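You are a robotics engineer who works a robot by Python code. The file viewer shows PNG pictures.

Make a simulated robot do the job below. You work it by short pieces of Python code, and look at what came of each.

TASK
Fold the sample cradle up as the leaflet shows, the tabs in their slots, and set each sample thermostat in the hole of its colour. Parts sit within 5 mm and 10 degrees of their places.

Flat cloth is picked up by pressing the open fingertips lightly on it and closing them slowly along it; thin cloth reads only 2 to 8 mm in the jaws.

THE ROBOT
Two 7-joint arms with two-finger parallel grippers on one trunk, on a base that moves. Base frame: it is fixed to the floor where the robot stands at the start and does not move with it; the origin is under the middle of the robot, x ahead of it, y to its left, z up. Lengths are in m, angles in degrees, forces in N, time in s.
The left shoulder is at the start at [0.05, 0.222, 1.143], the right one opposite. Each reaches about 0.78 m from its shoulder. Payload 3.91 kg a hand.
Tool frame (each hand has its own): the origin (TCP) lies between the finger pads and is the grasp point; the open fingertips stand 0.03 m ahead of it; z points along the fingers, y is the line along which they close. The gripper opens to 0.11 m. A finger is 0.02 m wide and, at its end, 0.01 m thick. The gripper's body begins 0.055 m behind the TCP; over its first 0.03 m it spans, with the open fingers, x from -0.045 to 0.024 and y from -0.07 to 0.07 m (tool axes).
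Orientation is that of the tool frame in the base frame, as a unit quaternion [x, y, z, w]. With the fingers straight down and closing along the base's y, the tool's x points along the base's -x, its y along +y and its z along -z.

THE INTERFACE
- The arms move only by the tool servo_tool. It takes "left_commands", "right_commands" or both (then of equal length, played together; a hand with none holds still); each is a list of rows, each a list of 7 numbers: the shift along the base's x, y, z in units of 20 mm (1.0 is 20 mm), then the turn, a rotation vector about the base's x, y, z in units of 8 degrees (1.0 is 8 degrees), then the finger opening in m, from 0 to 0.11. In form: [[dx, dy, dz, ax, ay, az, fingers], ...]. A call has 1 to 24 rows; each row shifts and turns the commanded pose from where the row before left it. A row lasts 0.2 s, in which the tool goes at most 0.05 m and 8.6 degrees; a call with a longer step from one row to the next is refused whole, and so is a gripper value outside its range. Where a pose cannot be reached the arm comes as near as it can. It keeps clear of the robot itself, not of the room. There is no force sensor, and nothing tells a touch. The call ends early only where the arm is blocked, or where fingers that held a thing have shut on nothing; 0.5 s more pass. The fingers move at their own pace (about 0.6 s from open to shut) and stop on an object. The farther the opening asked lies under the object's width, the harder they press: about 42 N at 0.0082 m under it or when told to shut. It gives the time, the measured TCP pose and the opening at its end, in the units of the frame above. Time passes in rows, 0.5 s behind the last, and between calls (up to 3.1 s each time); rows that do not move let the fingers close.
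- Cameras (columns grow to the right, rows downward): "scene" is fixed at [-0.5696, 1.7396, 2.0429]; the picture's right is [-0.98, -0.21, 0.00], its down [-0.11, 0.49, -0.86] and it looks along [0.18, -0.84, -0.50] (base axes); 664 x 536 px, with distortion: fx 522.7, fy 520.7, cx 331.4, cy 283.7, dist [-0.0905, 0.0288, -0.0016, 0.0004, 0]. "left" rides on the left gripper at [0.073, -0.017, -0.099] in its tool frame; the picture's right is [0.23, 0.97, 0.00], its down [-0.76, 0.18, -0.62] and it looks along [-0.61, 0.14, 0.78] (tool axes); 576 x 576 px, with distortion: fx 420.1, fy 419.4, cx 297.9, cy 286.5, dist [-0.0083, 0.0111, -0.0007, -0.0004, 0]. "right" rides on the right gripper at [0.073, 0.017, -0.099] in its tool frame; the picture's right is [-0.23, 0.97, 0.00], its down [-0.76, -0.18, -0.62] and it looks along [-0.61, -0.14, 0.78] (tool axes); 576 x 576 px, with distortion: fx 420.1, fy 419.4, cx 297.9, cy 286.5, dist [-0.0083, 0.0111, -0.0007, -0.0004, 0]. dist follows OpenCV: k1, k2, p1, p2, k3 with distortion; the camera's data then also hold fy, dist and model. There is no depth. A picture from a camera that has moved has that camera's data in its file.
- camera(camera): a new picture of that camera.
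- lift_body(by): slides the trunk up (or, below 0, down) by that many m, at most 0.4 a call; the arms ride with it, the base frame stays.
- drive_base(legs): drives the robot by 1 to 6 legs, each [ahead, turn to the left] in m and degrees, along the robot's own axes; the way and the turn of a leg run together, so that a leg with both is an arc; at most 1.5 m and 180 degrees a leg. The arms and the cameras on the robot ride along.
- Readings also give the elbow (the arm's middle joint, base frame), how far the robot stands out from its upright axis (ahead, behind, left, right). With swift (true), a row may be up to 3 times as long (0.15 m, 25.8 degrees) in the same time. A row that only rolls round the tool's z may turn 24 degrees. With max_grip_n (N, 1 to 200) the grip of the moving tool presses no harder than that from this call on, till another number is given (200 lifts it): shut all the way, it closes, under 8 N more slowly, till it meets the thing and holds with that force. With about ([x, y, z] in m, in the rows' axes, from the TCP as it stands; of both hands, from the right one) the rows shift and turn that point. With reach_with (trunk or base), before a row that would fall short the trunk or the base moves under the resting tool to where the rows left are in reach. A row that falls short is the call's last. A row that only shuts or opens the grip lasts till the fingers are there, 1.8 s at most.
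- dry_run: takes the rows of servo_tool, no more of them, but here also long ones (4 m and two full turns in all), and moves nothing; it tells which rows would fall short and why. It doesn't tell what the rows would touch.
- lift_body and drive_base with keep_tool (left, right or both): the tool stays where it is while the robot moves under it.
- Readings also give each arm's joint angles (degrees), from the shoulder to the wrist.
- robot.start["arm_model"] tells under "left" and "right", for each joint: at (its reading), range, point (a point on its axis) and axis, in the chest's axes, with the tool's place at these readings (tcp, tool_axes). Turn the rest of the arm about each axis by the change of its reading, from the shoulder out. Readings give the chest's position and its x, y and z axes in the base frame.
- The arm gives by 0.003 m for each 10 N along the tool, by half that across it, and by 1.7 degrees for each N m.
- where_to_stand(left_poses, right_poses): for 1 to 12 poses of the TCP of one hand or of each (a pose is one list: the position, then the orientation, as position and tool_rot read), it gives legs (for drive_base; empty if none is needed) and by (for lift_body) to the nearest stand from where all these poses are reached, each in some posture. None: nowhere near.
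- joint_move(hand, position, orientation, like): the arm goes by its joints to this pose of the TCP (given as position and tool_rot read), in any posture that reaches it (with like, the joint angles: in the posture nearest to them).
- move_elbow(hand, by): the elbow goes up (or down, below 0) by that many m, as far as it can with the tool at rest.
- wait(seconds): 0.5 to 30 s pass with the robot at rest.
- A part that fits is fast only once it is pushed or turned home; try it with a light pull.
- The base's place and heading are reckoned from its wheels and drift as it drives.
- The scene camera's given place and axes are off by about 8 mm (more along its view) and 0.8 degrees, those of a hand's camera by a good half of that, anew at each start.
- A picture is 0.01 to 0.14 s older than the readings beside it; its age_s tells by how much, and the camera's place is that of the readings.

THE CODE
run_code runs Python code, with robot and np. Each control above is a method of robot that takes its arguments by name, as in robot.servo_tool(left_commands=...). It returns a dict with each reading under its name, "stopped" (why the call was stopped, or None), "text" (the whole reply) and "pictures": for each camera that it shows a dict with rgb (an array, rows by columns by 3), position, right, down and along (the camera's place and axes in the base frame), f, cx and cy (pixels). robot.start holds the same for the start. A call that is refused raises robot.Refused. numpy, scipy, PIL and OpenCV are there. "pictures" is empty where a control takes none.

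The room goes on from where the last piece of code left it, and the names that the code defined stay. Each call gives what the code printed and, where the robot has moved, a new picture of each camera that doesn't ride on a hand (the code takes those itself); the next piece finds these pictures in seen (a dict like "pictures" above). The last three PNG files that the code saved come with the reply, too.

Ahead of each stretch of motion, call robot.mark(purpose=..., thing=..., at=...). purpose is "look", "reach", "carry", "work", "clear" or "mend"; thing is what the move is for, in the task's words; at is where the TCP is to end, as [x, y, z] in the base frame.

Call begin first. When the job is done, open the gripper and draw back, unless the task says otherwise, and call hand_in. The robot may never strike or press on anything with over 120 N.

Request:
begin()

```text
The code runs in /workdir/runs/start0.
time: 0.0
left_position: [0.5073, 0.1965, 1.098]
left_tool_rot: [0.0, 1.0, 0.0, -0.001]
left_grip_width: 0.1097
left_joint angles: [106.5, 35.2, -88.4, 77.8, -78.9, 103.6, -135.9]
left_elbow: [0.2949, 0.3779, 1.2161]
right_position: [0.4991, -0.1931, 1.0814]
right_tool_rot: [-0.001, 1.0, -0.001, 0.0]
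right_grip_width: 0.1101
right_joint angles: [94.2, 35.1, -71.5, 81.7, -89.5, 111.2, -132.8]
right_elbow: [0.3041, -0.3773, 1.1664]
trunk travel left (down, up): [-0.385, 0.098]
robot x, y, heading: [0.0025, -0.0004, 0.2]
stands out: [0.556, 0.293, 0.441, 0.449]
chest position: [-0.0005, 0.0, 1.1429]
chest axes: [[1.0, 0.0, 0.0], [0.0, 1.0, 0.0], [0.0, 0.0, 1.0]]
at 0 s; pictures: scene
```

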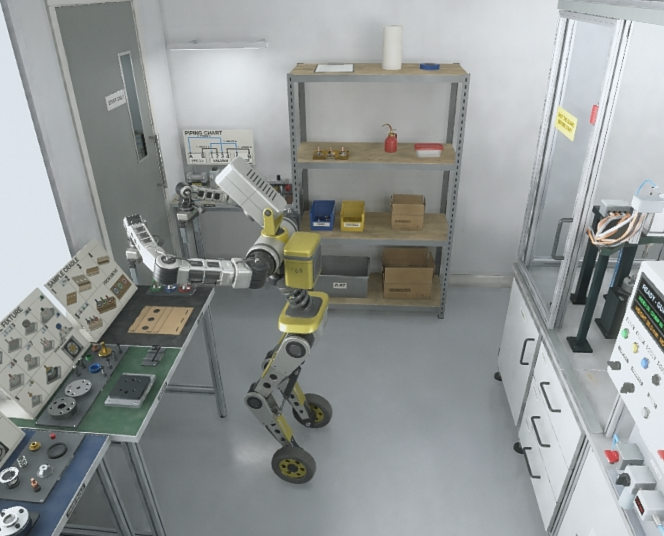

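```python
from PIL import Image
import cv2, json
print(robot.start.keys())
print(robot.start["arm_model"])
def snap(c,name=None,scale=1):
    r=robot.camera(camera=c)
    p=r['pictures'][c]
    im=Image.fromarray(p['rgb'])
    if scale!=1: im=im.resize((int(im.width*scale),int(im.height*scale)),Image.LANCZOS)
    im.save((name or c)+'.png')
    return p
ps=snap('scene');pl=snap('left',scale=1.5);pr=snap('right',scale=1.5)
Image.fromarray(ps['rgb'][210:440,0:260]).resize((1300,1150),Image.LANCZOS).save('scene.png')
for p in (ps,pl,pr): print({k:v for k,v in p.items() if k!='rgb'})
```

```text
dict_keys(['stopped', 'text', 'time', 'left_position', 'left_tool_rot', 'left_grip_width', 'left_joint angles', 'left_elbow', 'right_position', 'right_tool_rot', 'right_grip_width', 'right_joint angles', 'right_elbow', 'trunk travel left (down, up)', 'robot x, y, heading', 'stands out', 'chest position', 'chest axes', 'pictures', 'arm_model'])
{'left': {'at': [106.51, 35.21, -88.39, 77.78, -78.93, 103.62, -135.86], 'range': [[-66.0, 170.0], [-23.0, 147.0], [-147.0, 147.0], [2.0, 144.0], [-164.0, 164.0], [-115.0, 115.0], [-172.0, 172.0]], 'point': [[0.05, 0.1578, 0.0], [0.05, 0.2222, 0.0], [0.1199, 0.2737, 0.0207], [0.294, 0.3775, 0.0729], [0.3714, 0.3299, 0.0984], [0.5081, 0.1975, 0.1445], [0.5081, 0.1975, 0.0895]], 'axis': [[0.0, -1.0, 0.0], [-0.2843, 0.0, 0.9587], [-0.7833, -0.5766, -0.2322], [0.2996, -0.0229, -0.9538], [-0.6981, 0.6762, -0.2356], [0.6958, 0.7183, -0.0001], [-0.0001, 0.0001, 1.0]], 'slides': [False, False, False, False, False, False, False], 'tcp': [0.5081, 0.1975, -0.0455], 'tool_axes': [[-1.0, -0.0009, -0.0001], [-0.0009, 1.0, -0.0001], [0.0001, -0.0001, -1.0]]}, 'right': {'at': [94.23, 35.07, -71.51, 81.68, -89.53, 111.21, -132.8], 'range': [[-66.0, 170.0], [-23.0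, 147.0], [-147.0, 147.0], [2.0, 144.0], [-164.0, 164.0], [-115.0, 115.0], [-172.0, 172.0]], 'point': [[0.05, -0.1578, 0.0], [0.05, -0.2222, 0.0], [0.1229, -0.2735, 0.0054], [0.3033, -0.3777, 0.0251], [0.3763, -0.3282, 0.0586], [0.5002, -0.1941, 0.1293], [0.5002, -0.1941, 0.0743]], 'axis': [[0.0, -1.0, 0.0], [0.0737, 0.0, -0.9973], [0.8162, -0.5746, 0.0603], [-0.2517, -0.2596, 0.9323], [0.6327, 0.6848, 0.3615], [-0.7344, 0.6787, -0.0004], [0.0001, -0.0005, -1.0]], 'slides': [False, False, False, False, False, False, False], 'tcp': [0.5002, -0.1942, -0.0607], 'tool_axes': [[-1.0, -0.001, -0.0001], [-0.001, 1.0, -0.0005], [0.0001, -0.0005, -1.0]]}}
{'position': array([-0.5696,  1.7396,  2.0429]), 'right': array([-0.9776, -0.2105,  0.    ]), 'down': array([-0.1062,  0.4933, -0.8633]), 'along': array([ 0.1817, -0.844 , -0.5046]), 'f': 522.7, 'cx': 331.4, 'cy': 283.7, 'fy': 520.7, 'dist': array([-0.0905,  0.0288, -0.0016,  0.0004,  0.    ]), 'model': 'radial', 'age_s': 0.087}
{'position': array([0.4337, 0.1809, 1.197 ]), 'right': array([-2.279e-01,  9.737e-01, -3.000e-04]), 'down': array([0.7607, 0.1782, 0.6241]), 'along': array([ 0.6077,  0.1421, -0.7813]), 'f': 420.1, 'cx': 297.9, 'cy': 286.5, 'fy': 419.4, 'dist': array([-0.0083,  0.0111, -0.0007, -0.0004,  0.    ]), 'model': 'radial', 'age_s': 0.104}
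{'position': array([ 0.4264, -0.1767,  1.1801]), 'right': array([ 2.257e-01,  9.742e-01, -6.000e-04]), 'down': array([ 0.7616, -0.1761,  0.6237]), 'along': array([ 0.6075, -0.1412, -0.7817]), 'f': 420.1, 'cx': 297.9, 'cy': 286.5, 'fy': 419.4, 'dist': array([-0.0083,  0.0111, -0.0007, -0.0004,  0.    ]), 'model': 'radial', 'age_s': 0.092}
at 0 s; pictures: left.png, right.png, scene.png
```

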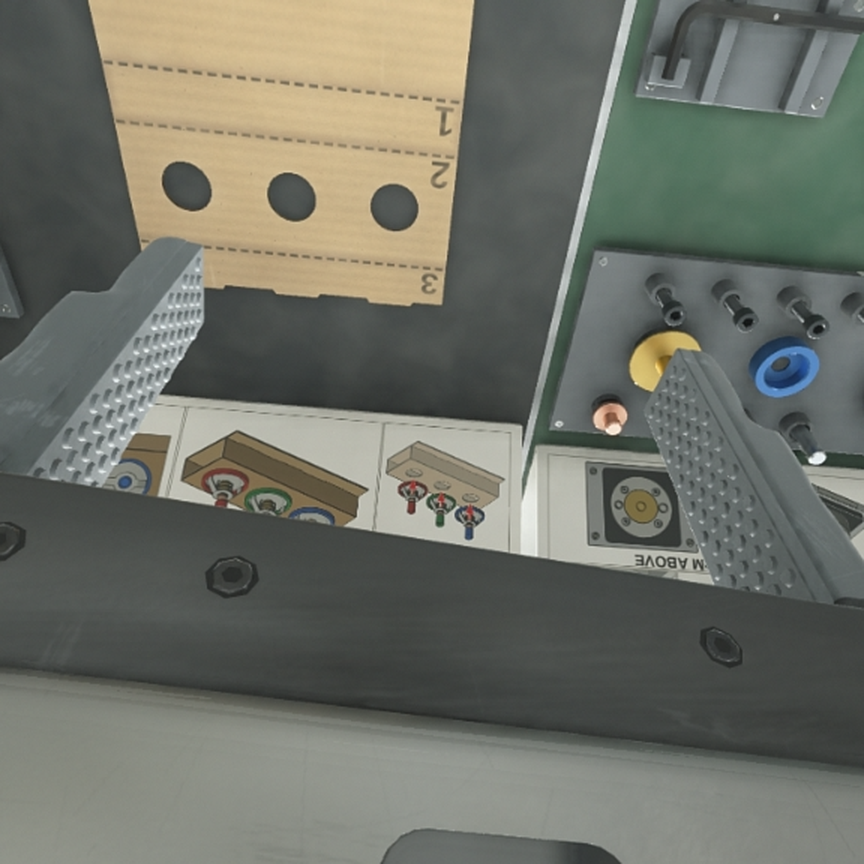

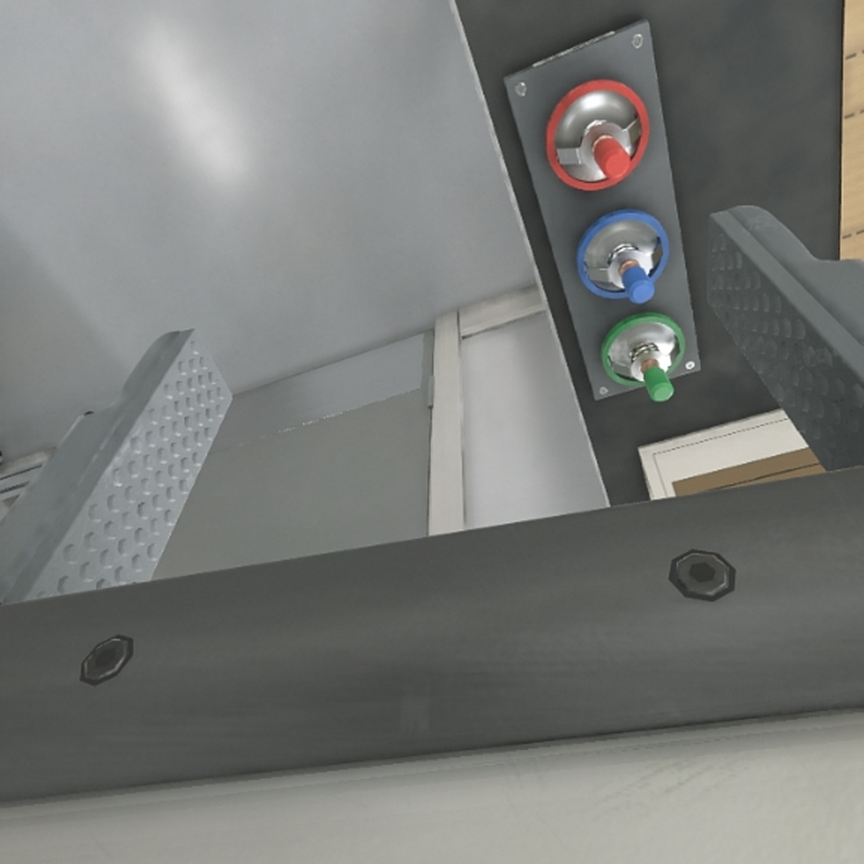

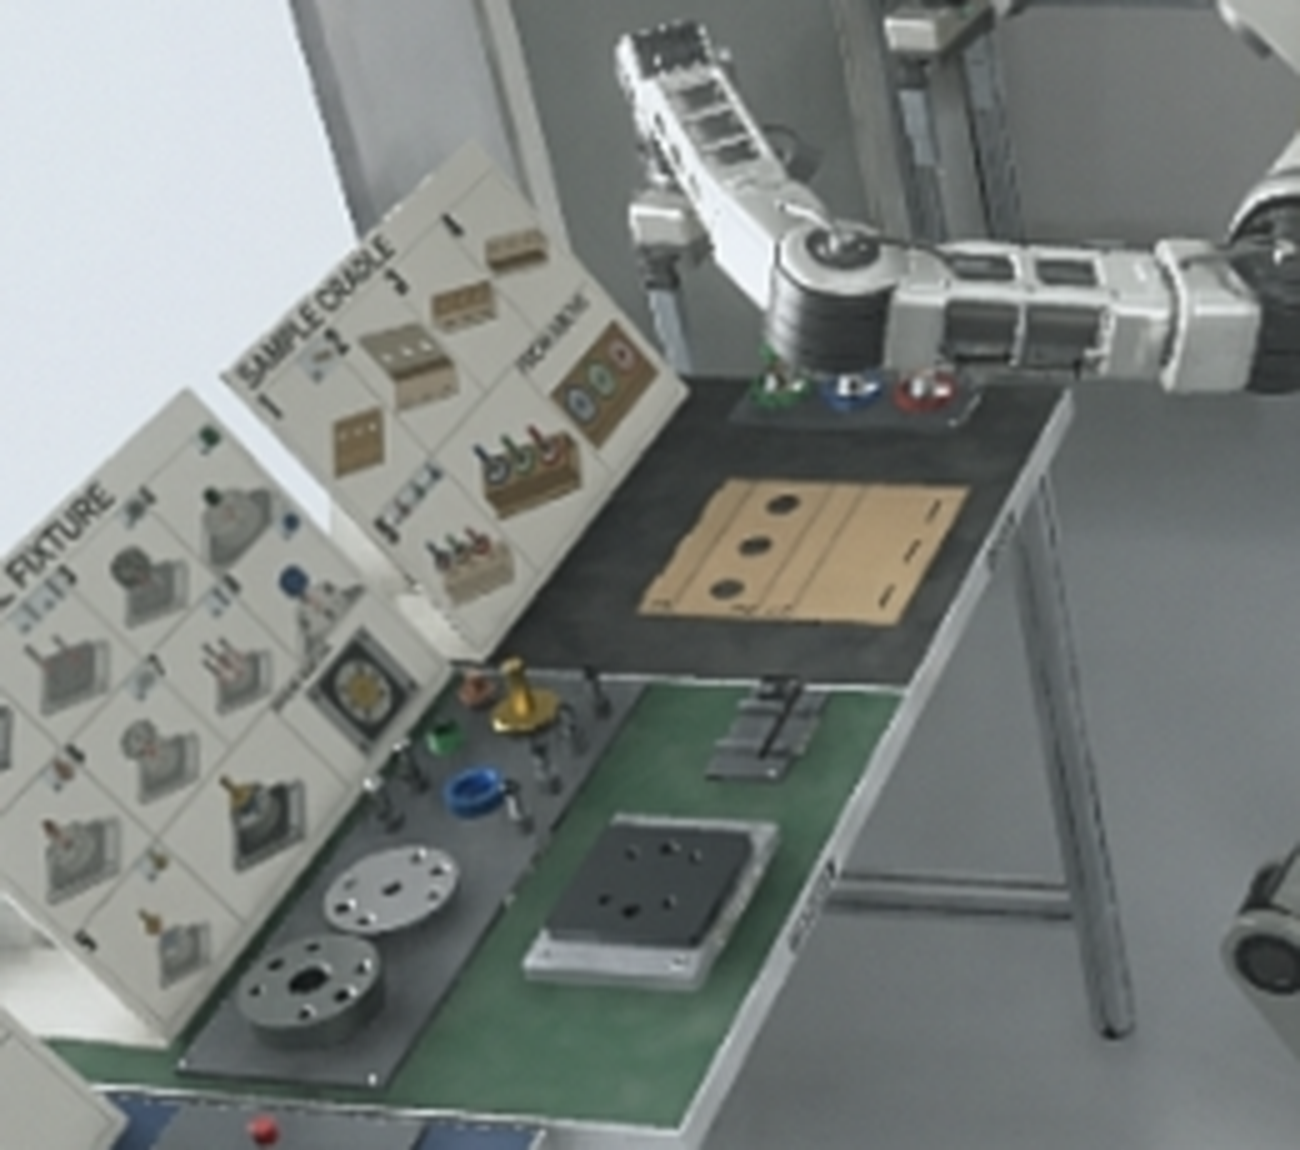

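```python
from scipy.spatial.transform import Rotation as Rot
def K(p): return np.array([[p['f'],0,p['cx']],[0,p['fy'],p['cy']],[0,0,1.]])
def ray(p,uv):
    n=cv2.undistortPoints(np.array([[uv]],float),K(p),np.array(p['dist']))[0,0]
    d=n[0]*p['right']+n[1]*p['down']+p['along']
    return np.array(p['position']),d/np.linalg.norm(d)
def onz(p,uv,z):
    o,d=ray(p,uv); return o+d*(z-o[2])/d[2]
def tri(*obs):
    A=np.zeros((3,3));b=np.zeros(3);rs=[]
    for p,uv in obs:
        o,d=ray(p,uv);M=np.eye(3)-np.outer(d,d);A+=M;b+=M@o;rs.append((o,M))
    x=np.linalg.solve(A,b)
    return x,[round(float(np.linalg.norm(M@(x-o))),4) for o,M in rs]
def proj(p,X):
    X=np.atleast_2d(np.array(X,float))-p['position']
    C=np.stack([X@p['right'],X@p['down'],X@p['along']],1)
    return cv2.projectPoints(C,np.zeros(3),np.zeros(3),K(p),np.array(p['dist']))[0][:,0]
np.set_printoptions(precision=4,suppress=True)
S=lambda x,y:((x+.5)/5-.5,(y+.5)/5-.5+210)
L=lambda x,y:((x+.5)/1.5-.5,(y+.5)/1.5-.5)
for a,b in [((783,503),(186,186)),((755,545),(291,196)),((727,588),(394,207)),((640,611),(442,304))]:
    print(tri((ps,S(*a)),(pl,L(*b))))
for a,b in [((922,392),(598,135)),((852,390),(623,255)),((778,390),(643,350))]:
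    print(tri((ps,S(*a)),(pr,L(*b))))
Image.fromarray(ps['rgb'][230:350,35:145]).resize((1100,1200),Image.BICUBIC).save('a.png')
Image.fromarray(pl['rgb'][::-1,::-1]).resize((1152,1152),Image.BICUBIC).save('b.png')
```

```text
(array([0.5852, 0.0504, 0.8006]), [0.0065, 0.0065])
(array([0.5774, 0.1138, 0.7995]), [0.006, 0.006])
(array([0.569 , 0.1772, 0.7996]), [0.0064, 0.0064])
(array([0.6259, 0.2215, 0.7997]), [0.0077, 0.0077])
(array([ 0.5255, -0.1193,  0.8232]), [0.0021, 0.0021])
(array([ 0.5938, -0.1106,  0.8229]), [0.0038, 0.0038])
(array([ 0.6646, -0.1007,  0.8202]), [0.0038, 0.0038])
at 0 s; pictures: a.png, b.png
```

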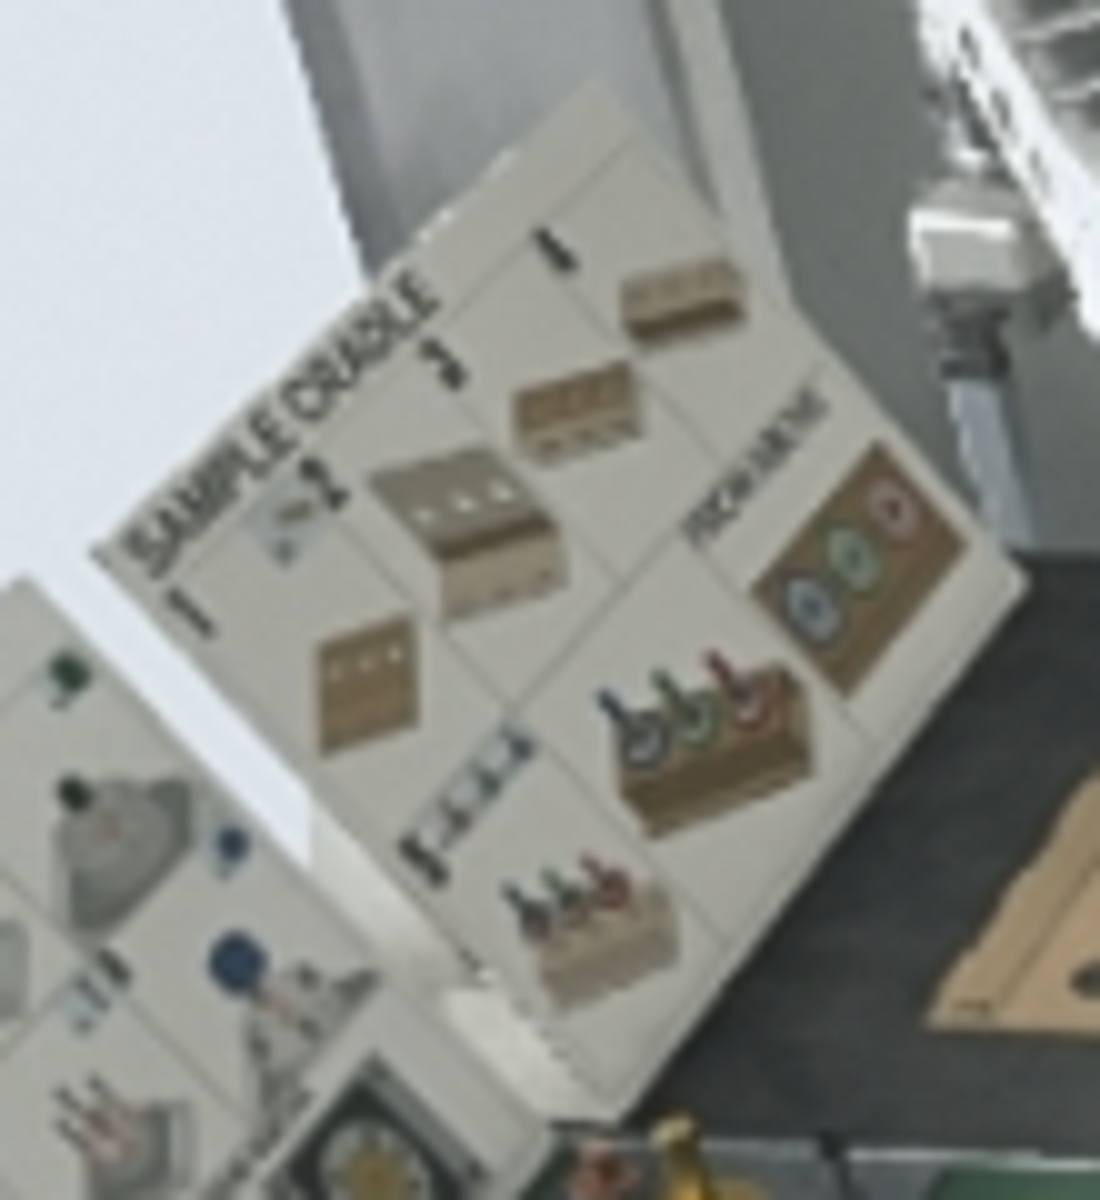

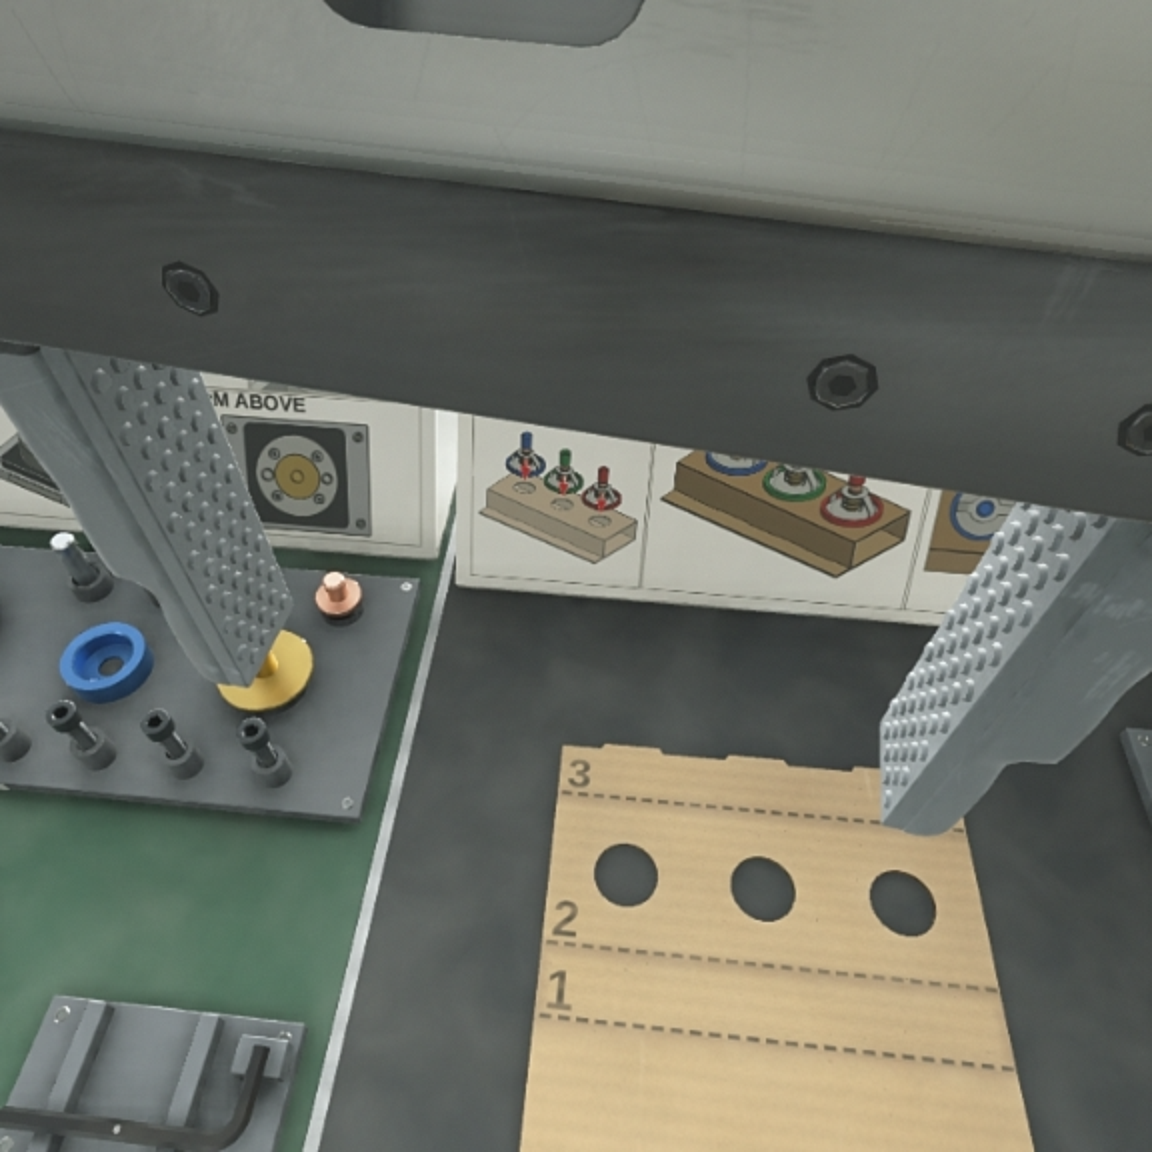

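```python
from scipy.spatial.transform import Slerp
st=dict(robot.start)
def upd(r):
    for k,v in r.items():
        if k not in('pictures',): st[k]=v
    return r
def pose(h): return np.array(st[h+'_position'],float),Rot.from_quat(st[h+'_tool_rot'])
grip={'left':0.11,'right':0.11}
DOWN=Rot.from_quat([0,1,0,0])
def RZ(a): return Rot.from_euler('z',a,degrees=True)
def RY(a): return Rot.from_euler('y',a,degrees=True)
def RX(a): return Rot.from_euler('x',a,degrees=True)
def rows_from(h,poses,start=None):
    p0,r0=start or pose(h); rows=[]
    for p,r,g in poses:
        rows.append([*((np.array(p)-p0)/0.02),*((r*r0.inv()).as_rotvec(degrees=True)/8),float(g)])
        p0,r0=np.array(p),r
    return [[float(x) for x in r] for r in rows]
def path(h,wps,v=0.035,w=7.0,n=None,start=None):
    # wps: list of (pos,rot,grip); returns dense poses
    p0,r0=start or pose(h); g0=grip[h]; out=[]
    for wp in wps:
        p,r,g=wp[:3]; vv=wp[3] if len(wp)>3 else v
        p=p0 if p is None else np.array(p,float); r=r0 if r is None else r; g=g0 if g is None else g
        k=n or max(1,int(np.ceil(max(np.linalg.norm(p-p0)/vv,np.degrees((r*r0.inv()).magnitude())/w))))
        rv=(r*r0.inv()).as_rotvec()
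        for i in range(1,k+1):
            t=i/k; out.append((p0+(p-p0)*t,Rot.from_rotvec(rv*t)*r0,g0+(g-g0)*t))
        p0,r0,g0=p,r,g
    return out
def show():
    for h in('left','right'):
        print(h,st[h+'_position'],st[h+'_tool_rot'],st[h+'_grip_width'],st[h+'_joint angles'],'elbow',st[h+'_elbow'])
    print('t',st['time'],'chest',st['chest position'],'base',st['robot x, y, heading'])
def run(left=None,right=None,dry=False,**kw):
    R={}
    if left: R['left']=rows_from('left',left)
    if right: R['right']=rows_from('right',right)
    n=max(len(x) for x in R.values())
    for h in R:
        R[h]+= [[0,0,0,0,0,0,R[h][-1][6]]]*(n-len(R[h]))
    if dry:
        # merge to <=24 rows
        k=int(np.ceil(n/24)); A={}
        for h,P in(('left',left),('right',right)):
            if P:
                P=P+[P[-1]]*(n-len(P)); P=P[::-1][::k][::-1]; A[h+'_commands']=rows_from(h,P)
        r=robot.dry_run(**A); print(r['text']); return r
    for i in range(0,n,24):
        r=upd(robot.servo_tool(**{h+'_commands':R[h][i:i+24] for h in R},**kw))
        for h in R: grip[h]=R[h][i:i+24][-1][6]
        if r['stopped']: print('STOPPED',r['stopped']); break
    show(); return r
for uv in [(482,660),(690,390),(222,378),(475,142)]: print(onz(ps,S(*uv),0.80))
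lookL=path('left',[([0.61,0.13,1.10],RZ(-3)*RY(-32)*DOWN,0.11)])
run(left=lookL,dry=True)
```

```text
[0.7061 0.3146 0.8   ]
[ 0.7624 -0.1104  0.8   ]
[ 1.2266 -0.0316  0.8   ]
[ 1.2977 -0.5583  0.8   ]
every row is in reach
at 0 s; pictures: scene
```

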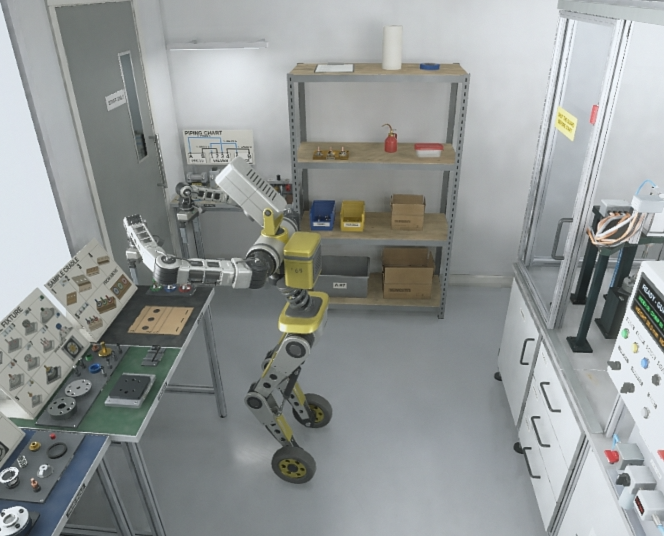

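```python
def snapr(c,name=None,scale=2,rot=True):
    r=robot.camera(camera=c); p=r['pictures'][c]
    a=p['rgb'][::-1,::-1] if rot else p['rgb']
    Image.fromarray(a).resize((int(a.shape[1]*scale),int(a.shape[0]*scale)),Image.BICUBIC).save((name or c)+'.png'); return p
lookL=path('left',[([0.62,0.12,1.13],RZ(-2)*RY(-45)*DOWN,0.11)])
r=run(left=lookL,dry=True)
if 'every row' in r['text']:
    robot.mark(purpose='look',thing='leaflet',at=[0.62,0.12,1.13])
    run(left=lookL)
    pl2=snapr('left')
```

```text
every row is in reach
left [0.6231, 0.1209, 1.1307] [0.015, 0.923, -0.008, 0.383] 0.1097 [105.7, 28.8, -90.5, 83.0, -113.8, 71.7, -123.4] elbow [0.3101, 0.3507, 1.2163]
right [0.499, -0.1929, 1.0815] [-0.001, 1.0, -0.001, 0.0] 0.1101 [94.2, 35.1, -71.5, 81.7, -89.5, 111.2, -132.8] elbow [0.3041, -0.3773, 1.1664]
t 1.9 chest [-0.0006, 0.0001, 1.1429] base [0.0025, -0.0004, 0.2]
at 2 s; pictures: scene, left.png
```

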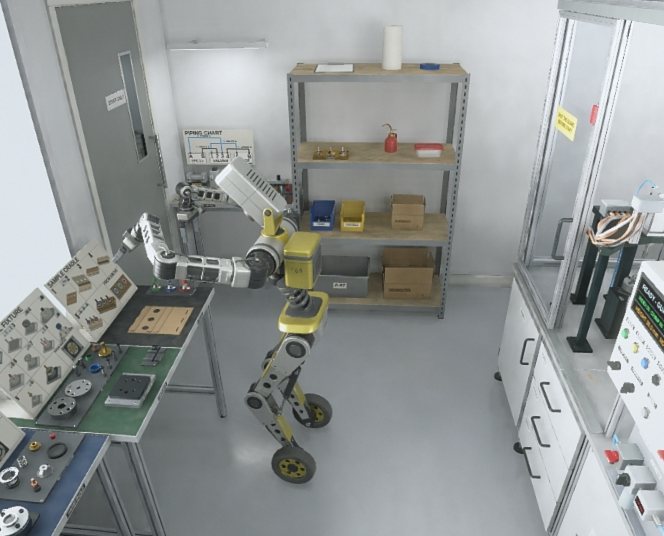

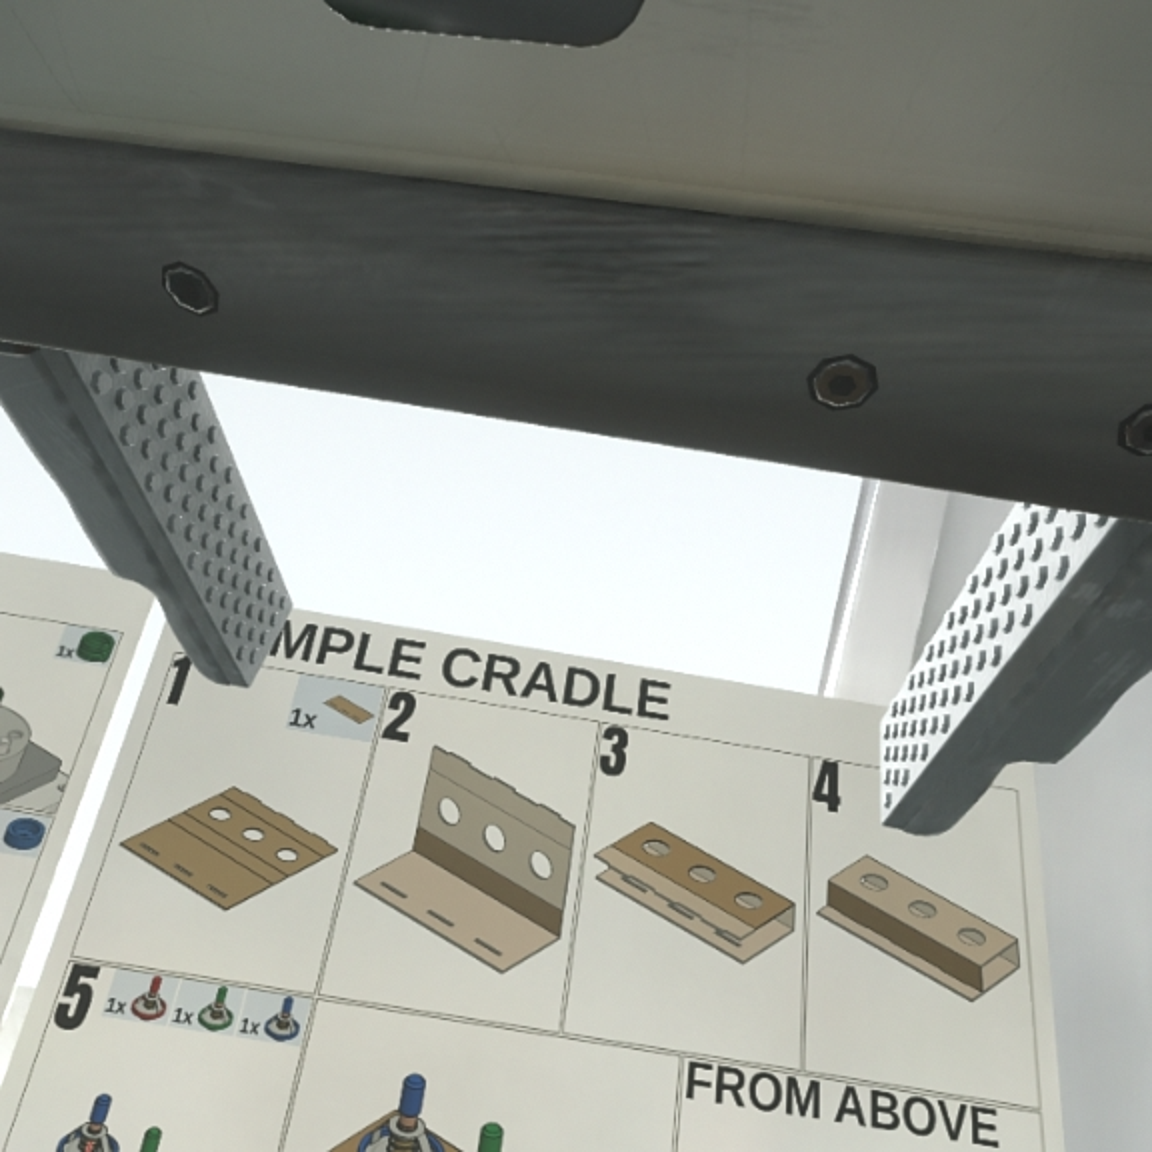

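```python
a=pl2['rgb'][::-1,::-1][360:520,40:540]
Image.fromarray(a).resize((2000,640),Image.BICUBIC).save('a.png')
def ortho(p,z,x0,x1,y0,y1,res=0.0004,name=None,grid=0.02):
    xs=np.arange(x1,x0,-res); ys=np.arange(y1,y0,-res)
    X,Y=np.meshgrid(xs,ys,indexing='ij'); P=np.stack([X.ravel(),Y.ravel(),np.full(X.size,z)],1)
    uv=proj(p,P).reshape(len(xs),len(ys),2).astype(np.float32)
    im=cv2.remap(p['rgb'],uv[...,0],uv[...,1],cv2.INTER_CUBIC)
    if grid:
        for x in np.arange(np.ceil(x0/grid)*grid,x1,grid):
            r=int(round((x1-x)/res)); cv2.line(im,(0,r),(12,r),(255,255,0),1); cv2.putText(im,'%.2f'%x,(14,r+4),0,0.4,(255,255,0),1)
        for y in np.arange(np.ceil(y0/grid)*grid,y1,grid):
            c=int(round((y1-y)/res)); cv2.line(im,(c,0),(c,12),(255,255,0),1); cv2.putText(im,'%.2f'%y,(c-16,24),0,0.4,(255,255,0),1)
    if name: Image.fromarray(im).save(name+'.png')
    return im
ortho(pl,0.80,0.33,0.75,-0.1,0.35,name='b');ortho(ps,0.80,0.30,0.75,-0.2,0.35,res=0.0005,name='c');
```

```text
at 2 s; pictures: a.png, b.png, c.png
```

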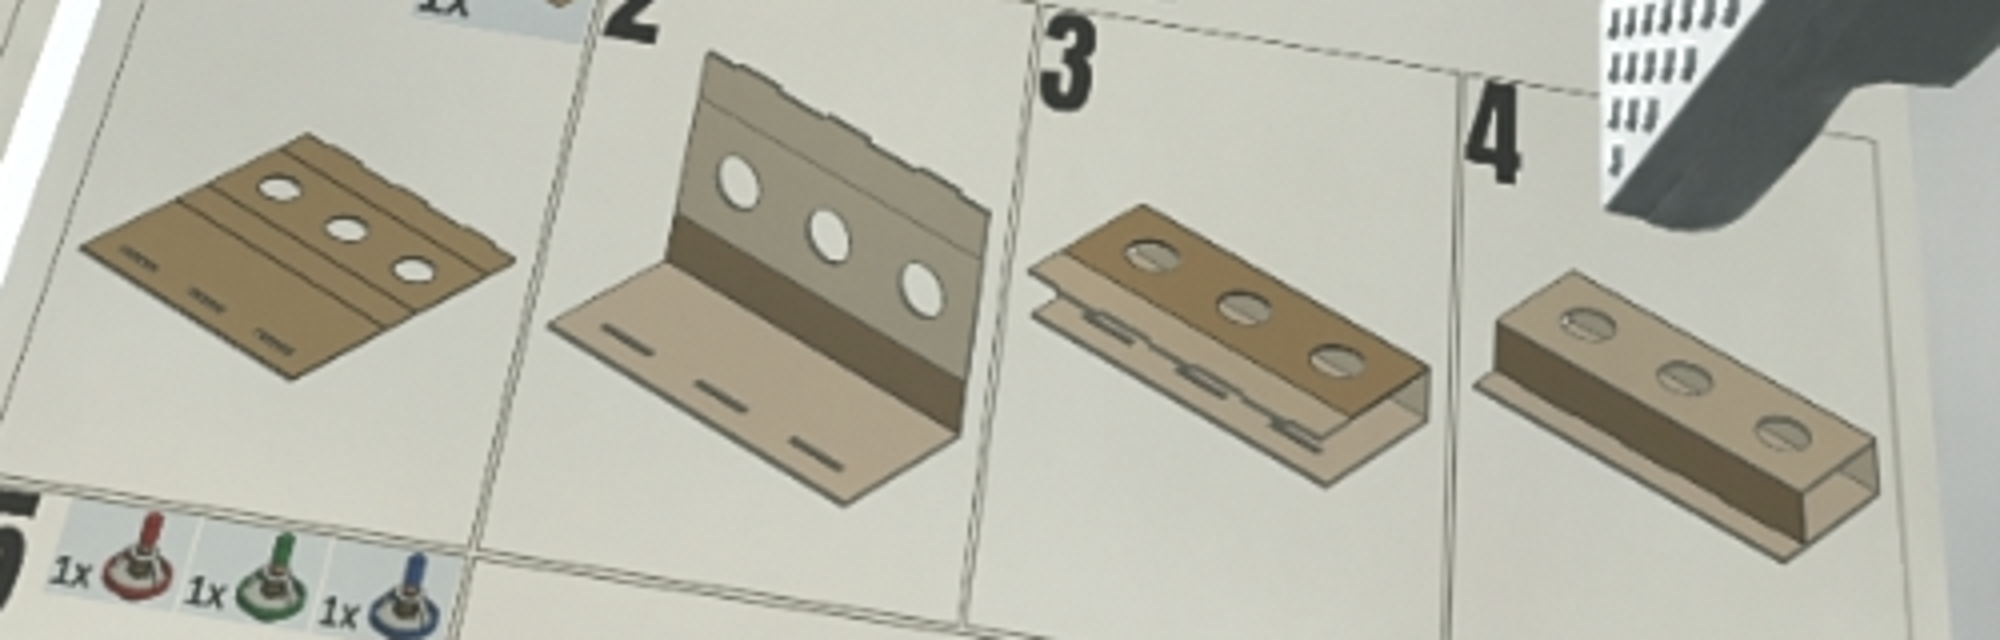

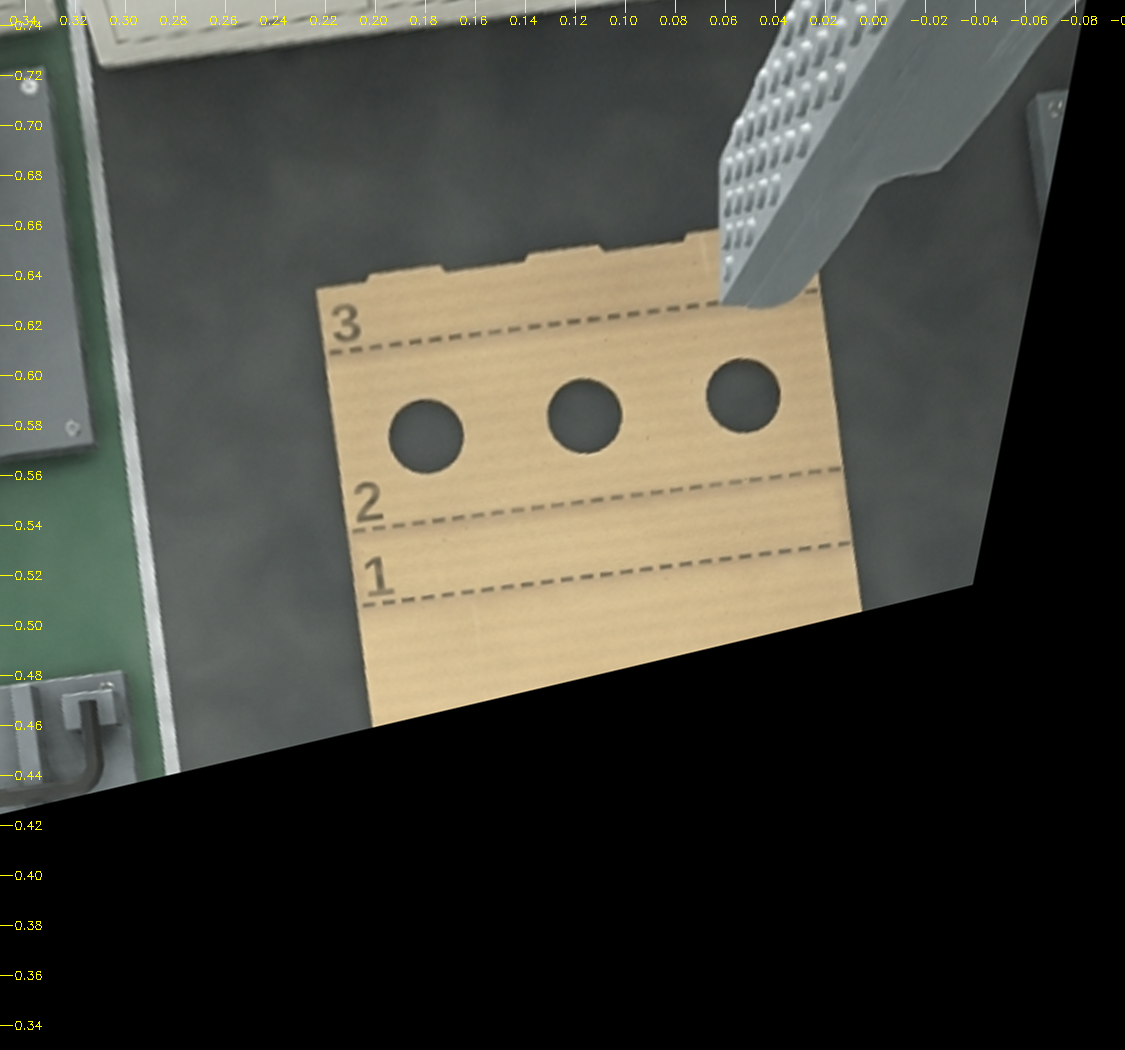

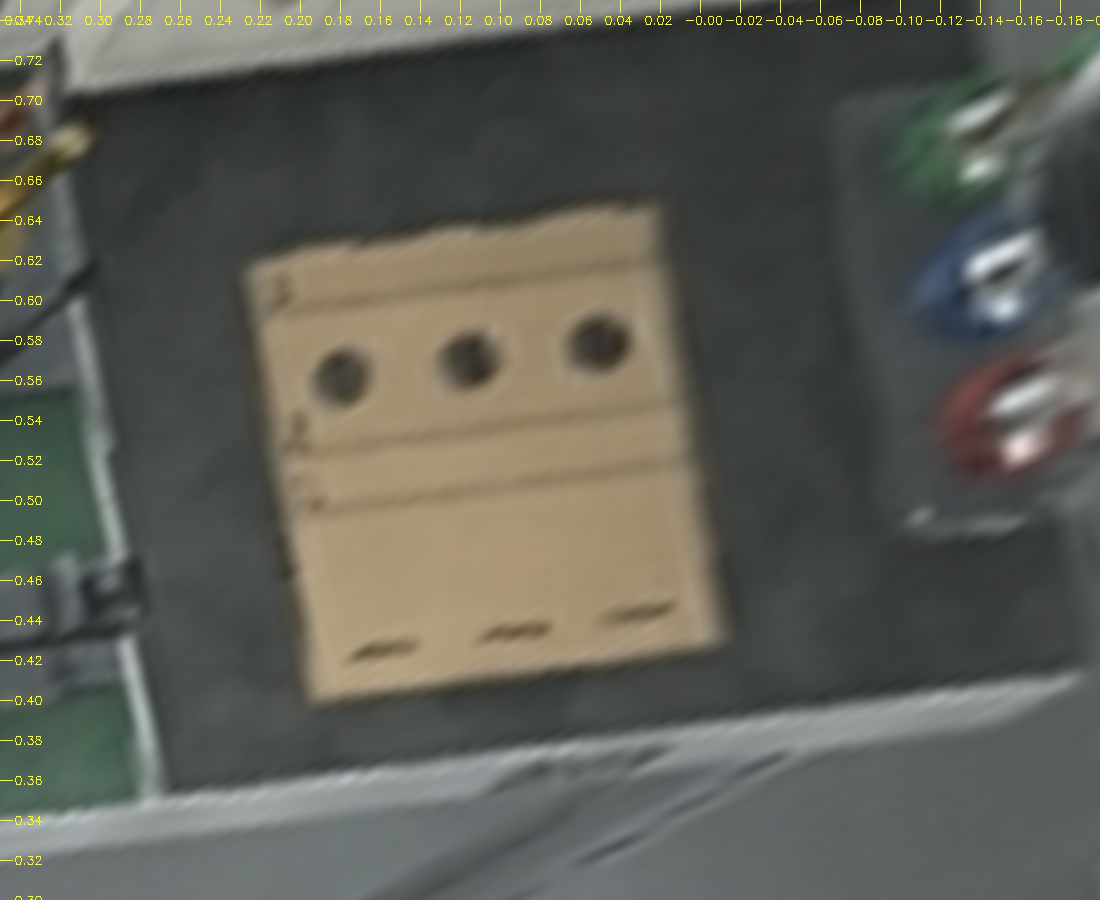

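```python
from scipy.optimize import least_squares
from scipy.ndimage import map_coordinates, gaussian_filter
def crop(p,box,scale,name,rot=False,pts=None):
    x0,y0,x1,y1=box
    im=np.array(Image.fromarray(p['rgb'][y0:y1,x0:x1]).resize(((x1-x0)*scale,(y1-y0)*scale),Image.BICUBIC))
    if pts is not None:
        for u,v in pts:
            if np.isfinite(u) and abs(u)<5000 and abs(v)<5000: cv2.circle(im,(int(round((u-x0+.5)*scale-.5)),int(round((v-y0+.5)*scale-.5))),1,(255,0,0),-1)
    if rot: im=im[::-1,::-1]
    Image.fromarray(im).save(name+'.png')
def edge_pts(p,a,b,n=30,hw=4):
    g=p['rgb'].astype(float)@np.array([.3,.59,.11]); a=np.array(a,float);b=np.array(b,float)
    t=(b-a)/np.linalg.norm(b-a); nn=np.array([-t[1],t[0]]); out=[]
    s=np.arange(-hw,hw+.01,.25)
    for f in np.linspace(0,1,n):
        c=a+(b-a)*f
        pr_=np.mean([map_coordinates(g,[(c+t*k)[1]+s*nn[1],(c+t*k)[0]+s*nn[0]],order=1) for k in(-1,0,1)],0)
        d=np.abs(np.gradient(pr_)); d=np.clip(d-0.4*d.max(),0,None)
        out.append(c+nn*(d@s)/d.sum())
    return np.array(out)
EL=edge_pts(pl,L(474,8),L(443,298),30); ER=edge_pts(pl,L(90,8),L(140,244),25)
yaw=np.radians(7.3);U=np.array([np.cos(yaw),np.sin(yaw),0]);V=np.array([-U[1],U[0],0]);O=np.array([.52,.107,.8])
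for E in(EL,ER):
    P=np.array([onz(pl,e,.8) for e in E])-O
    print(np.c_[P@U,P@V].T*1000)
crop(pl,(50,0,340,220),5,'a'); crop(pr,(320,0,576,290),4,'b')
```

```text
[[-44.7541 -40.3258 -35.8192 -31.2352 -26.5701 -21.82   -16.9875 -12.0707
   -7.0652  -1.9685   3.2206   8.5049  13.8882  19.3707  24.9555  30.6461
   36.4455  42.3566  48.3825  54.5259  60.7909  67.1818  73.701   80.3537
   87.1439  94.072  101.1446 108.3683 115.7507 123.2914]
 [101.0555 101.1696 101.1755 101.2694 101.3038 101.0803 100.9934 101.1009
  101.1822 101.1815 101.231  101.2896 101.0497 100.967  101.0578 101.1646
  101.2106 101.4181 101.3004 101.0653 101.0232 101.1889 101.1975 101.3174
  101.5049 101.3088 101.0604 100.96   101.1731 101.2304]]
[[-23.611  -19.3094 -14.918  -10.4037  -5.9376  -1.2835   3.4249   8.2471
   13.1505  18.0525  23.1633  28.3129  33.583   38.9394  44.401   50.0075
   55.7155  61.3745  67.3194  73.3603  79.4158  85.6486  92.0161  98.5151
  105.0914]
 [-98.9521 -98.8902 -98.878  -99.0257 -98.7227 -98.7969 -98.7702 -98.8441
  -98.8978 -98.6395 -98.7871 -98.7469 -98.7918 -98.7962 -98.8163 -98.9752
  -99.1181 -98.7381 -98.9349 -99.068  -98.8645 -98.844  -98.8555 -98.8773
  -98.7255]]
at 2 s; pictures: a.png, b.png
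```

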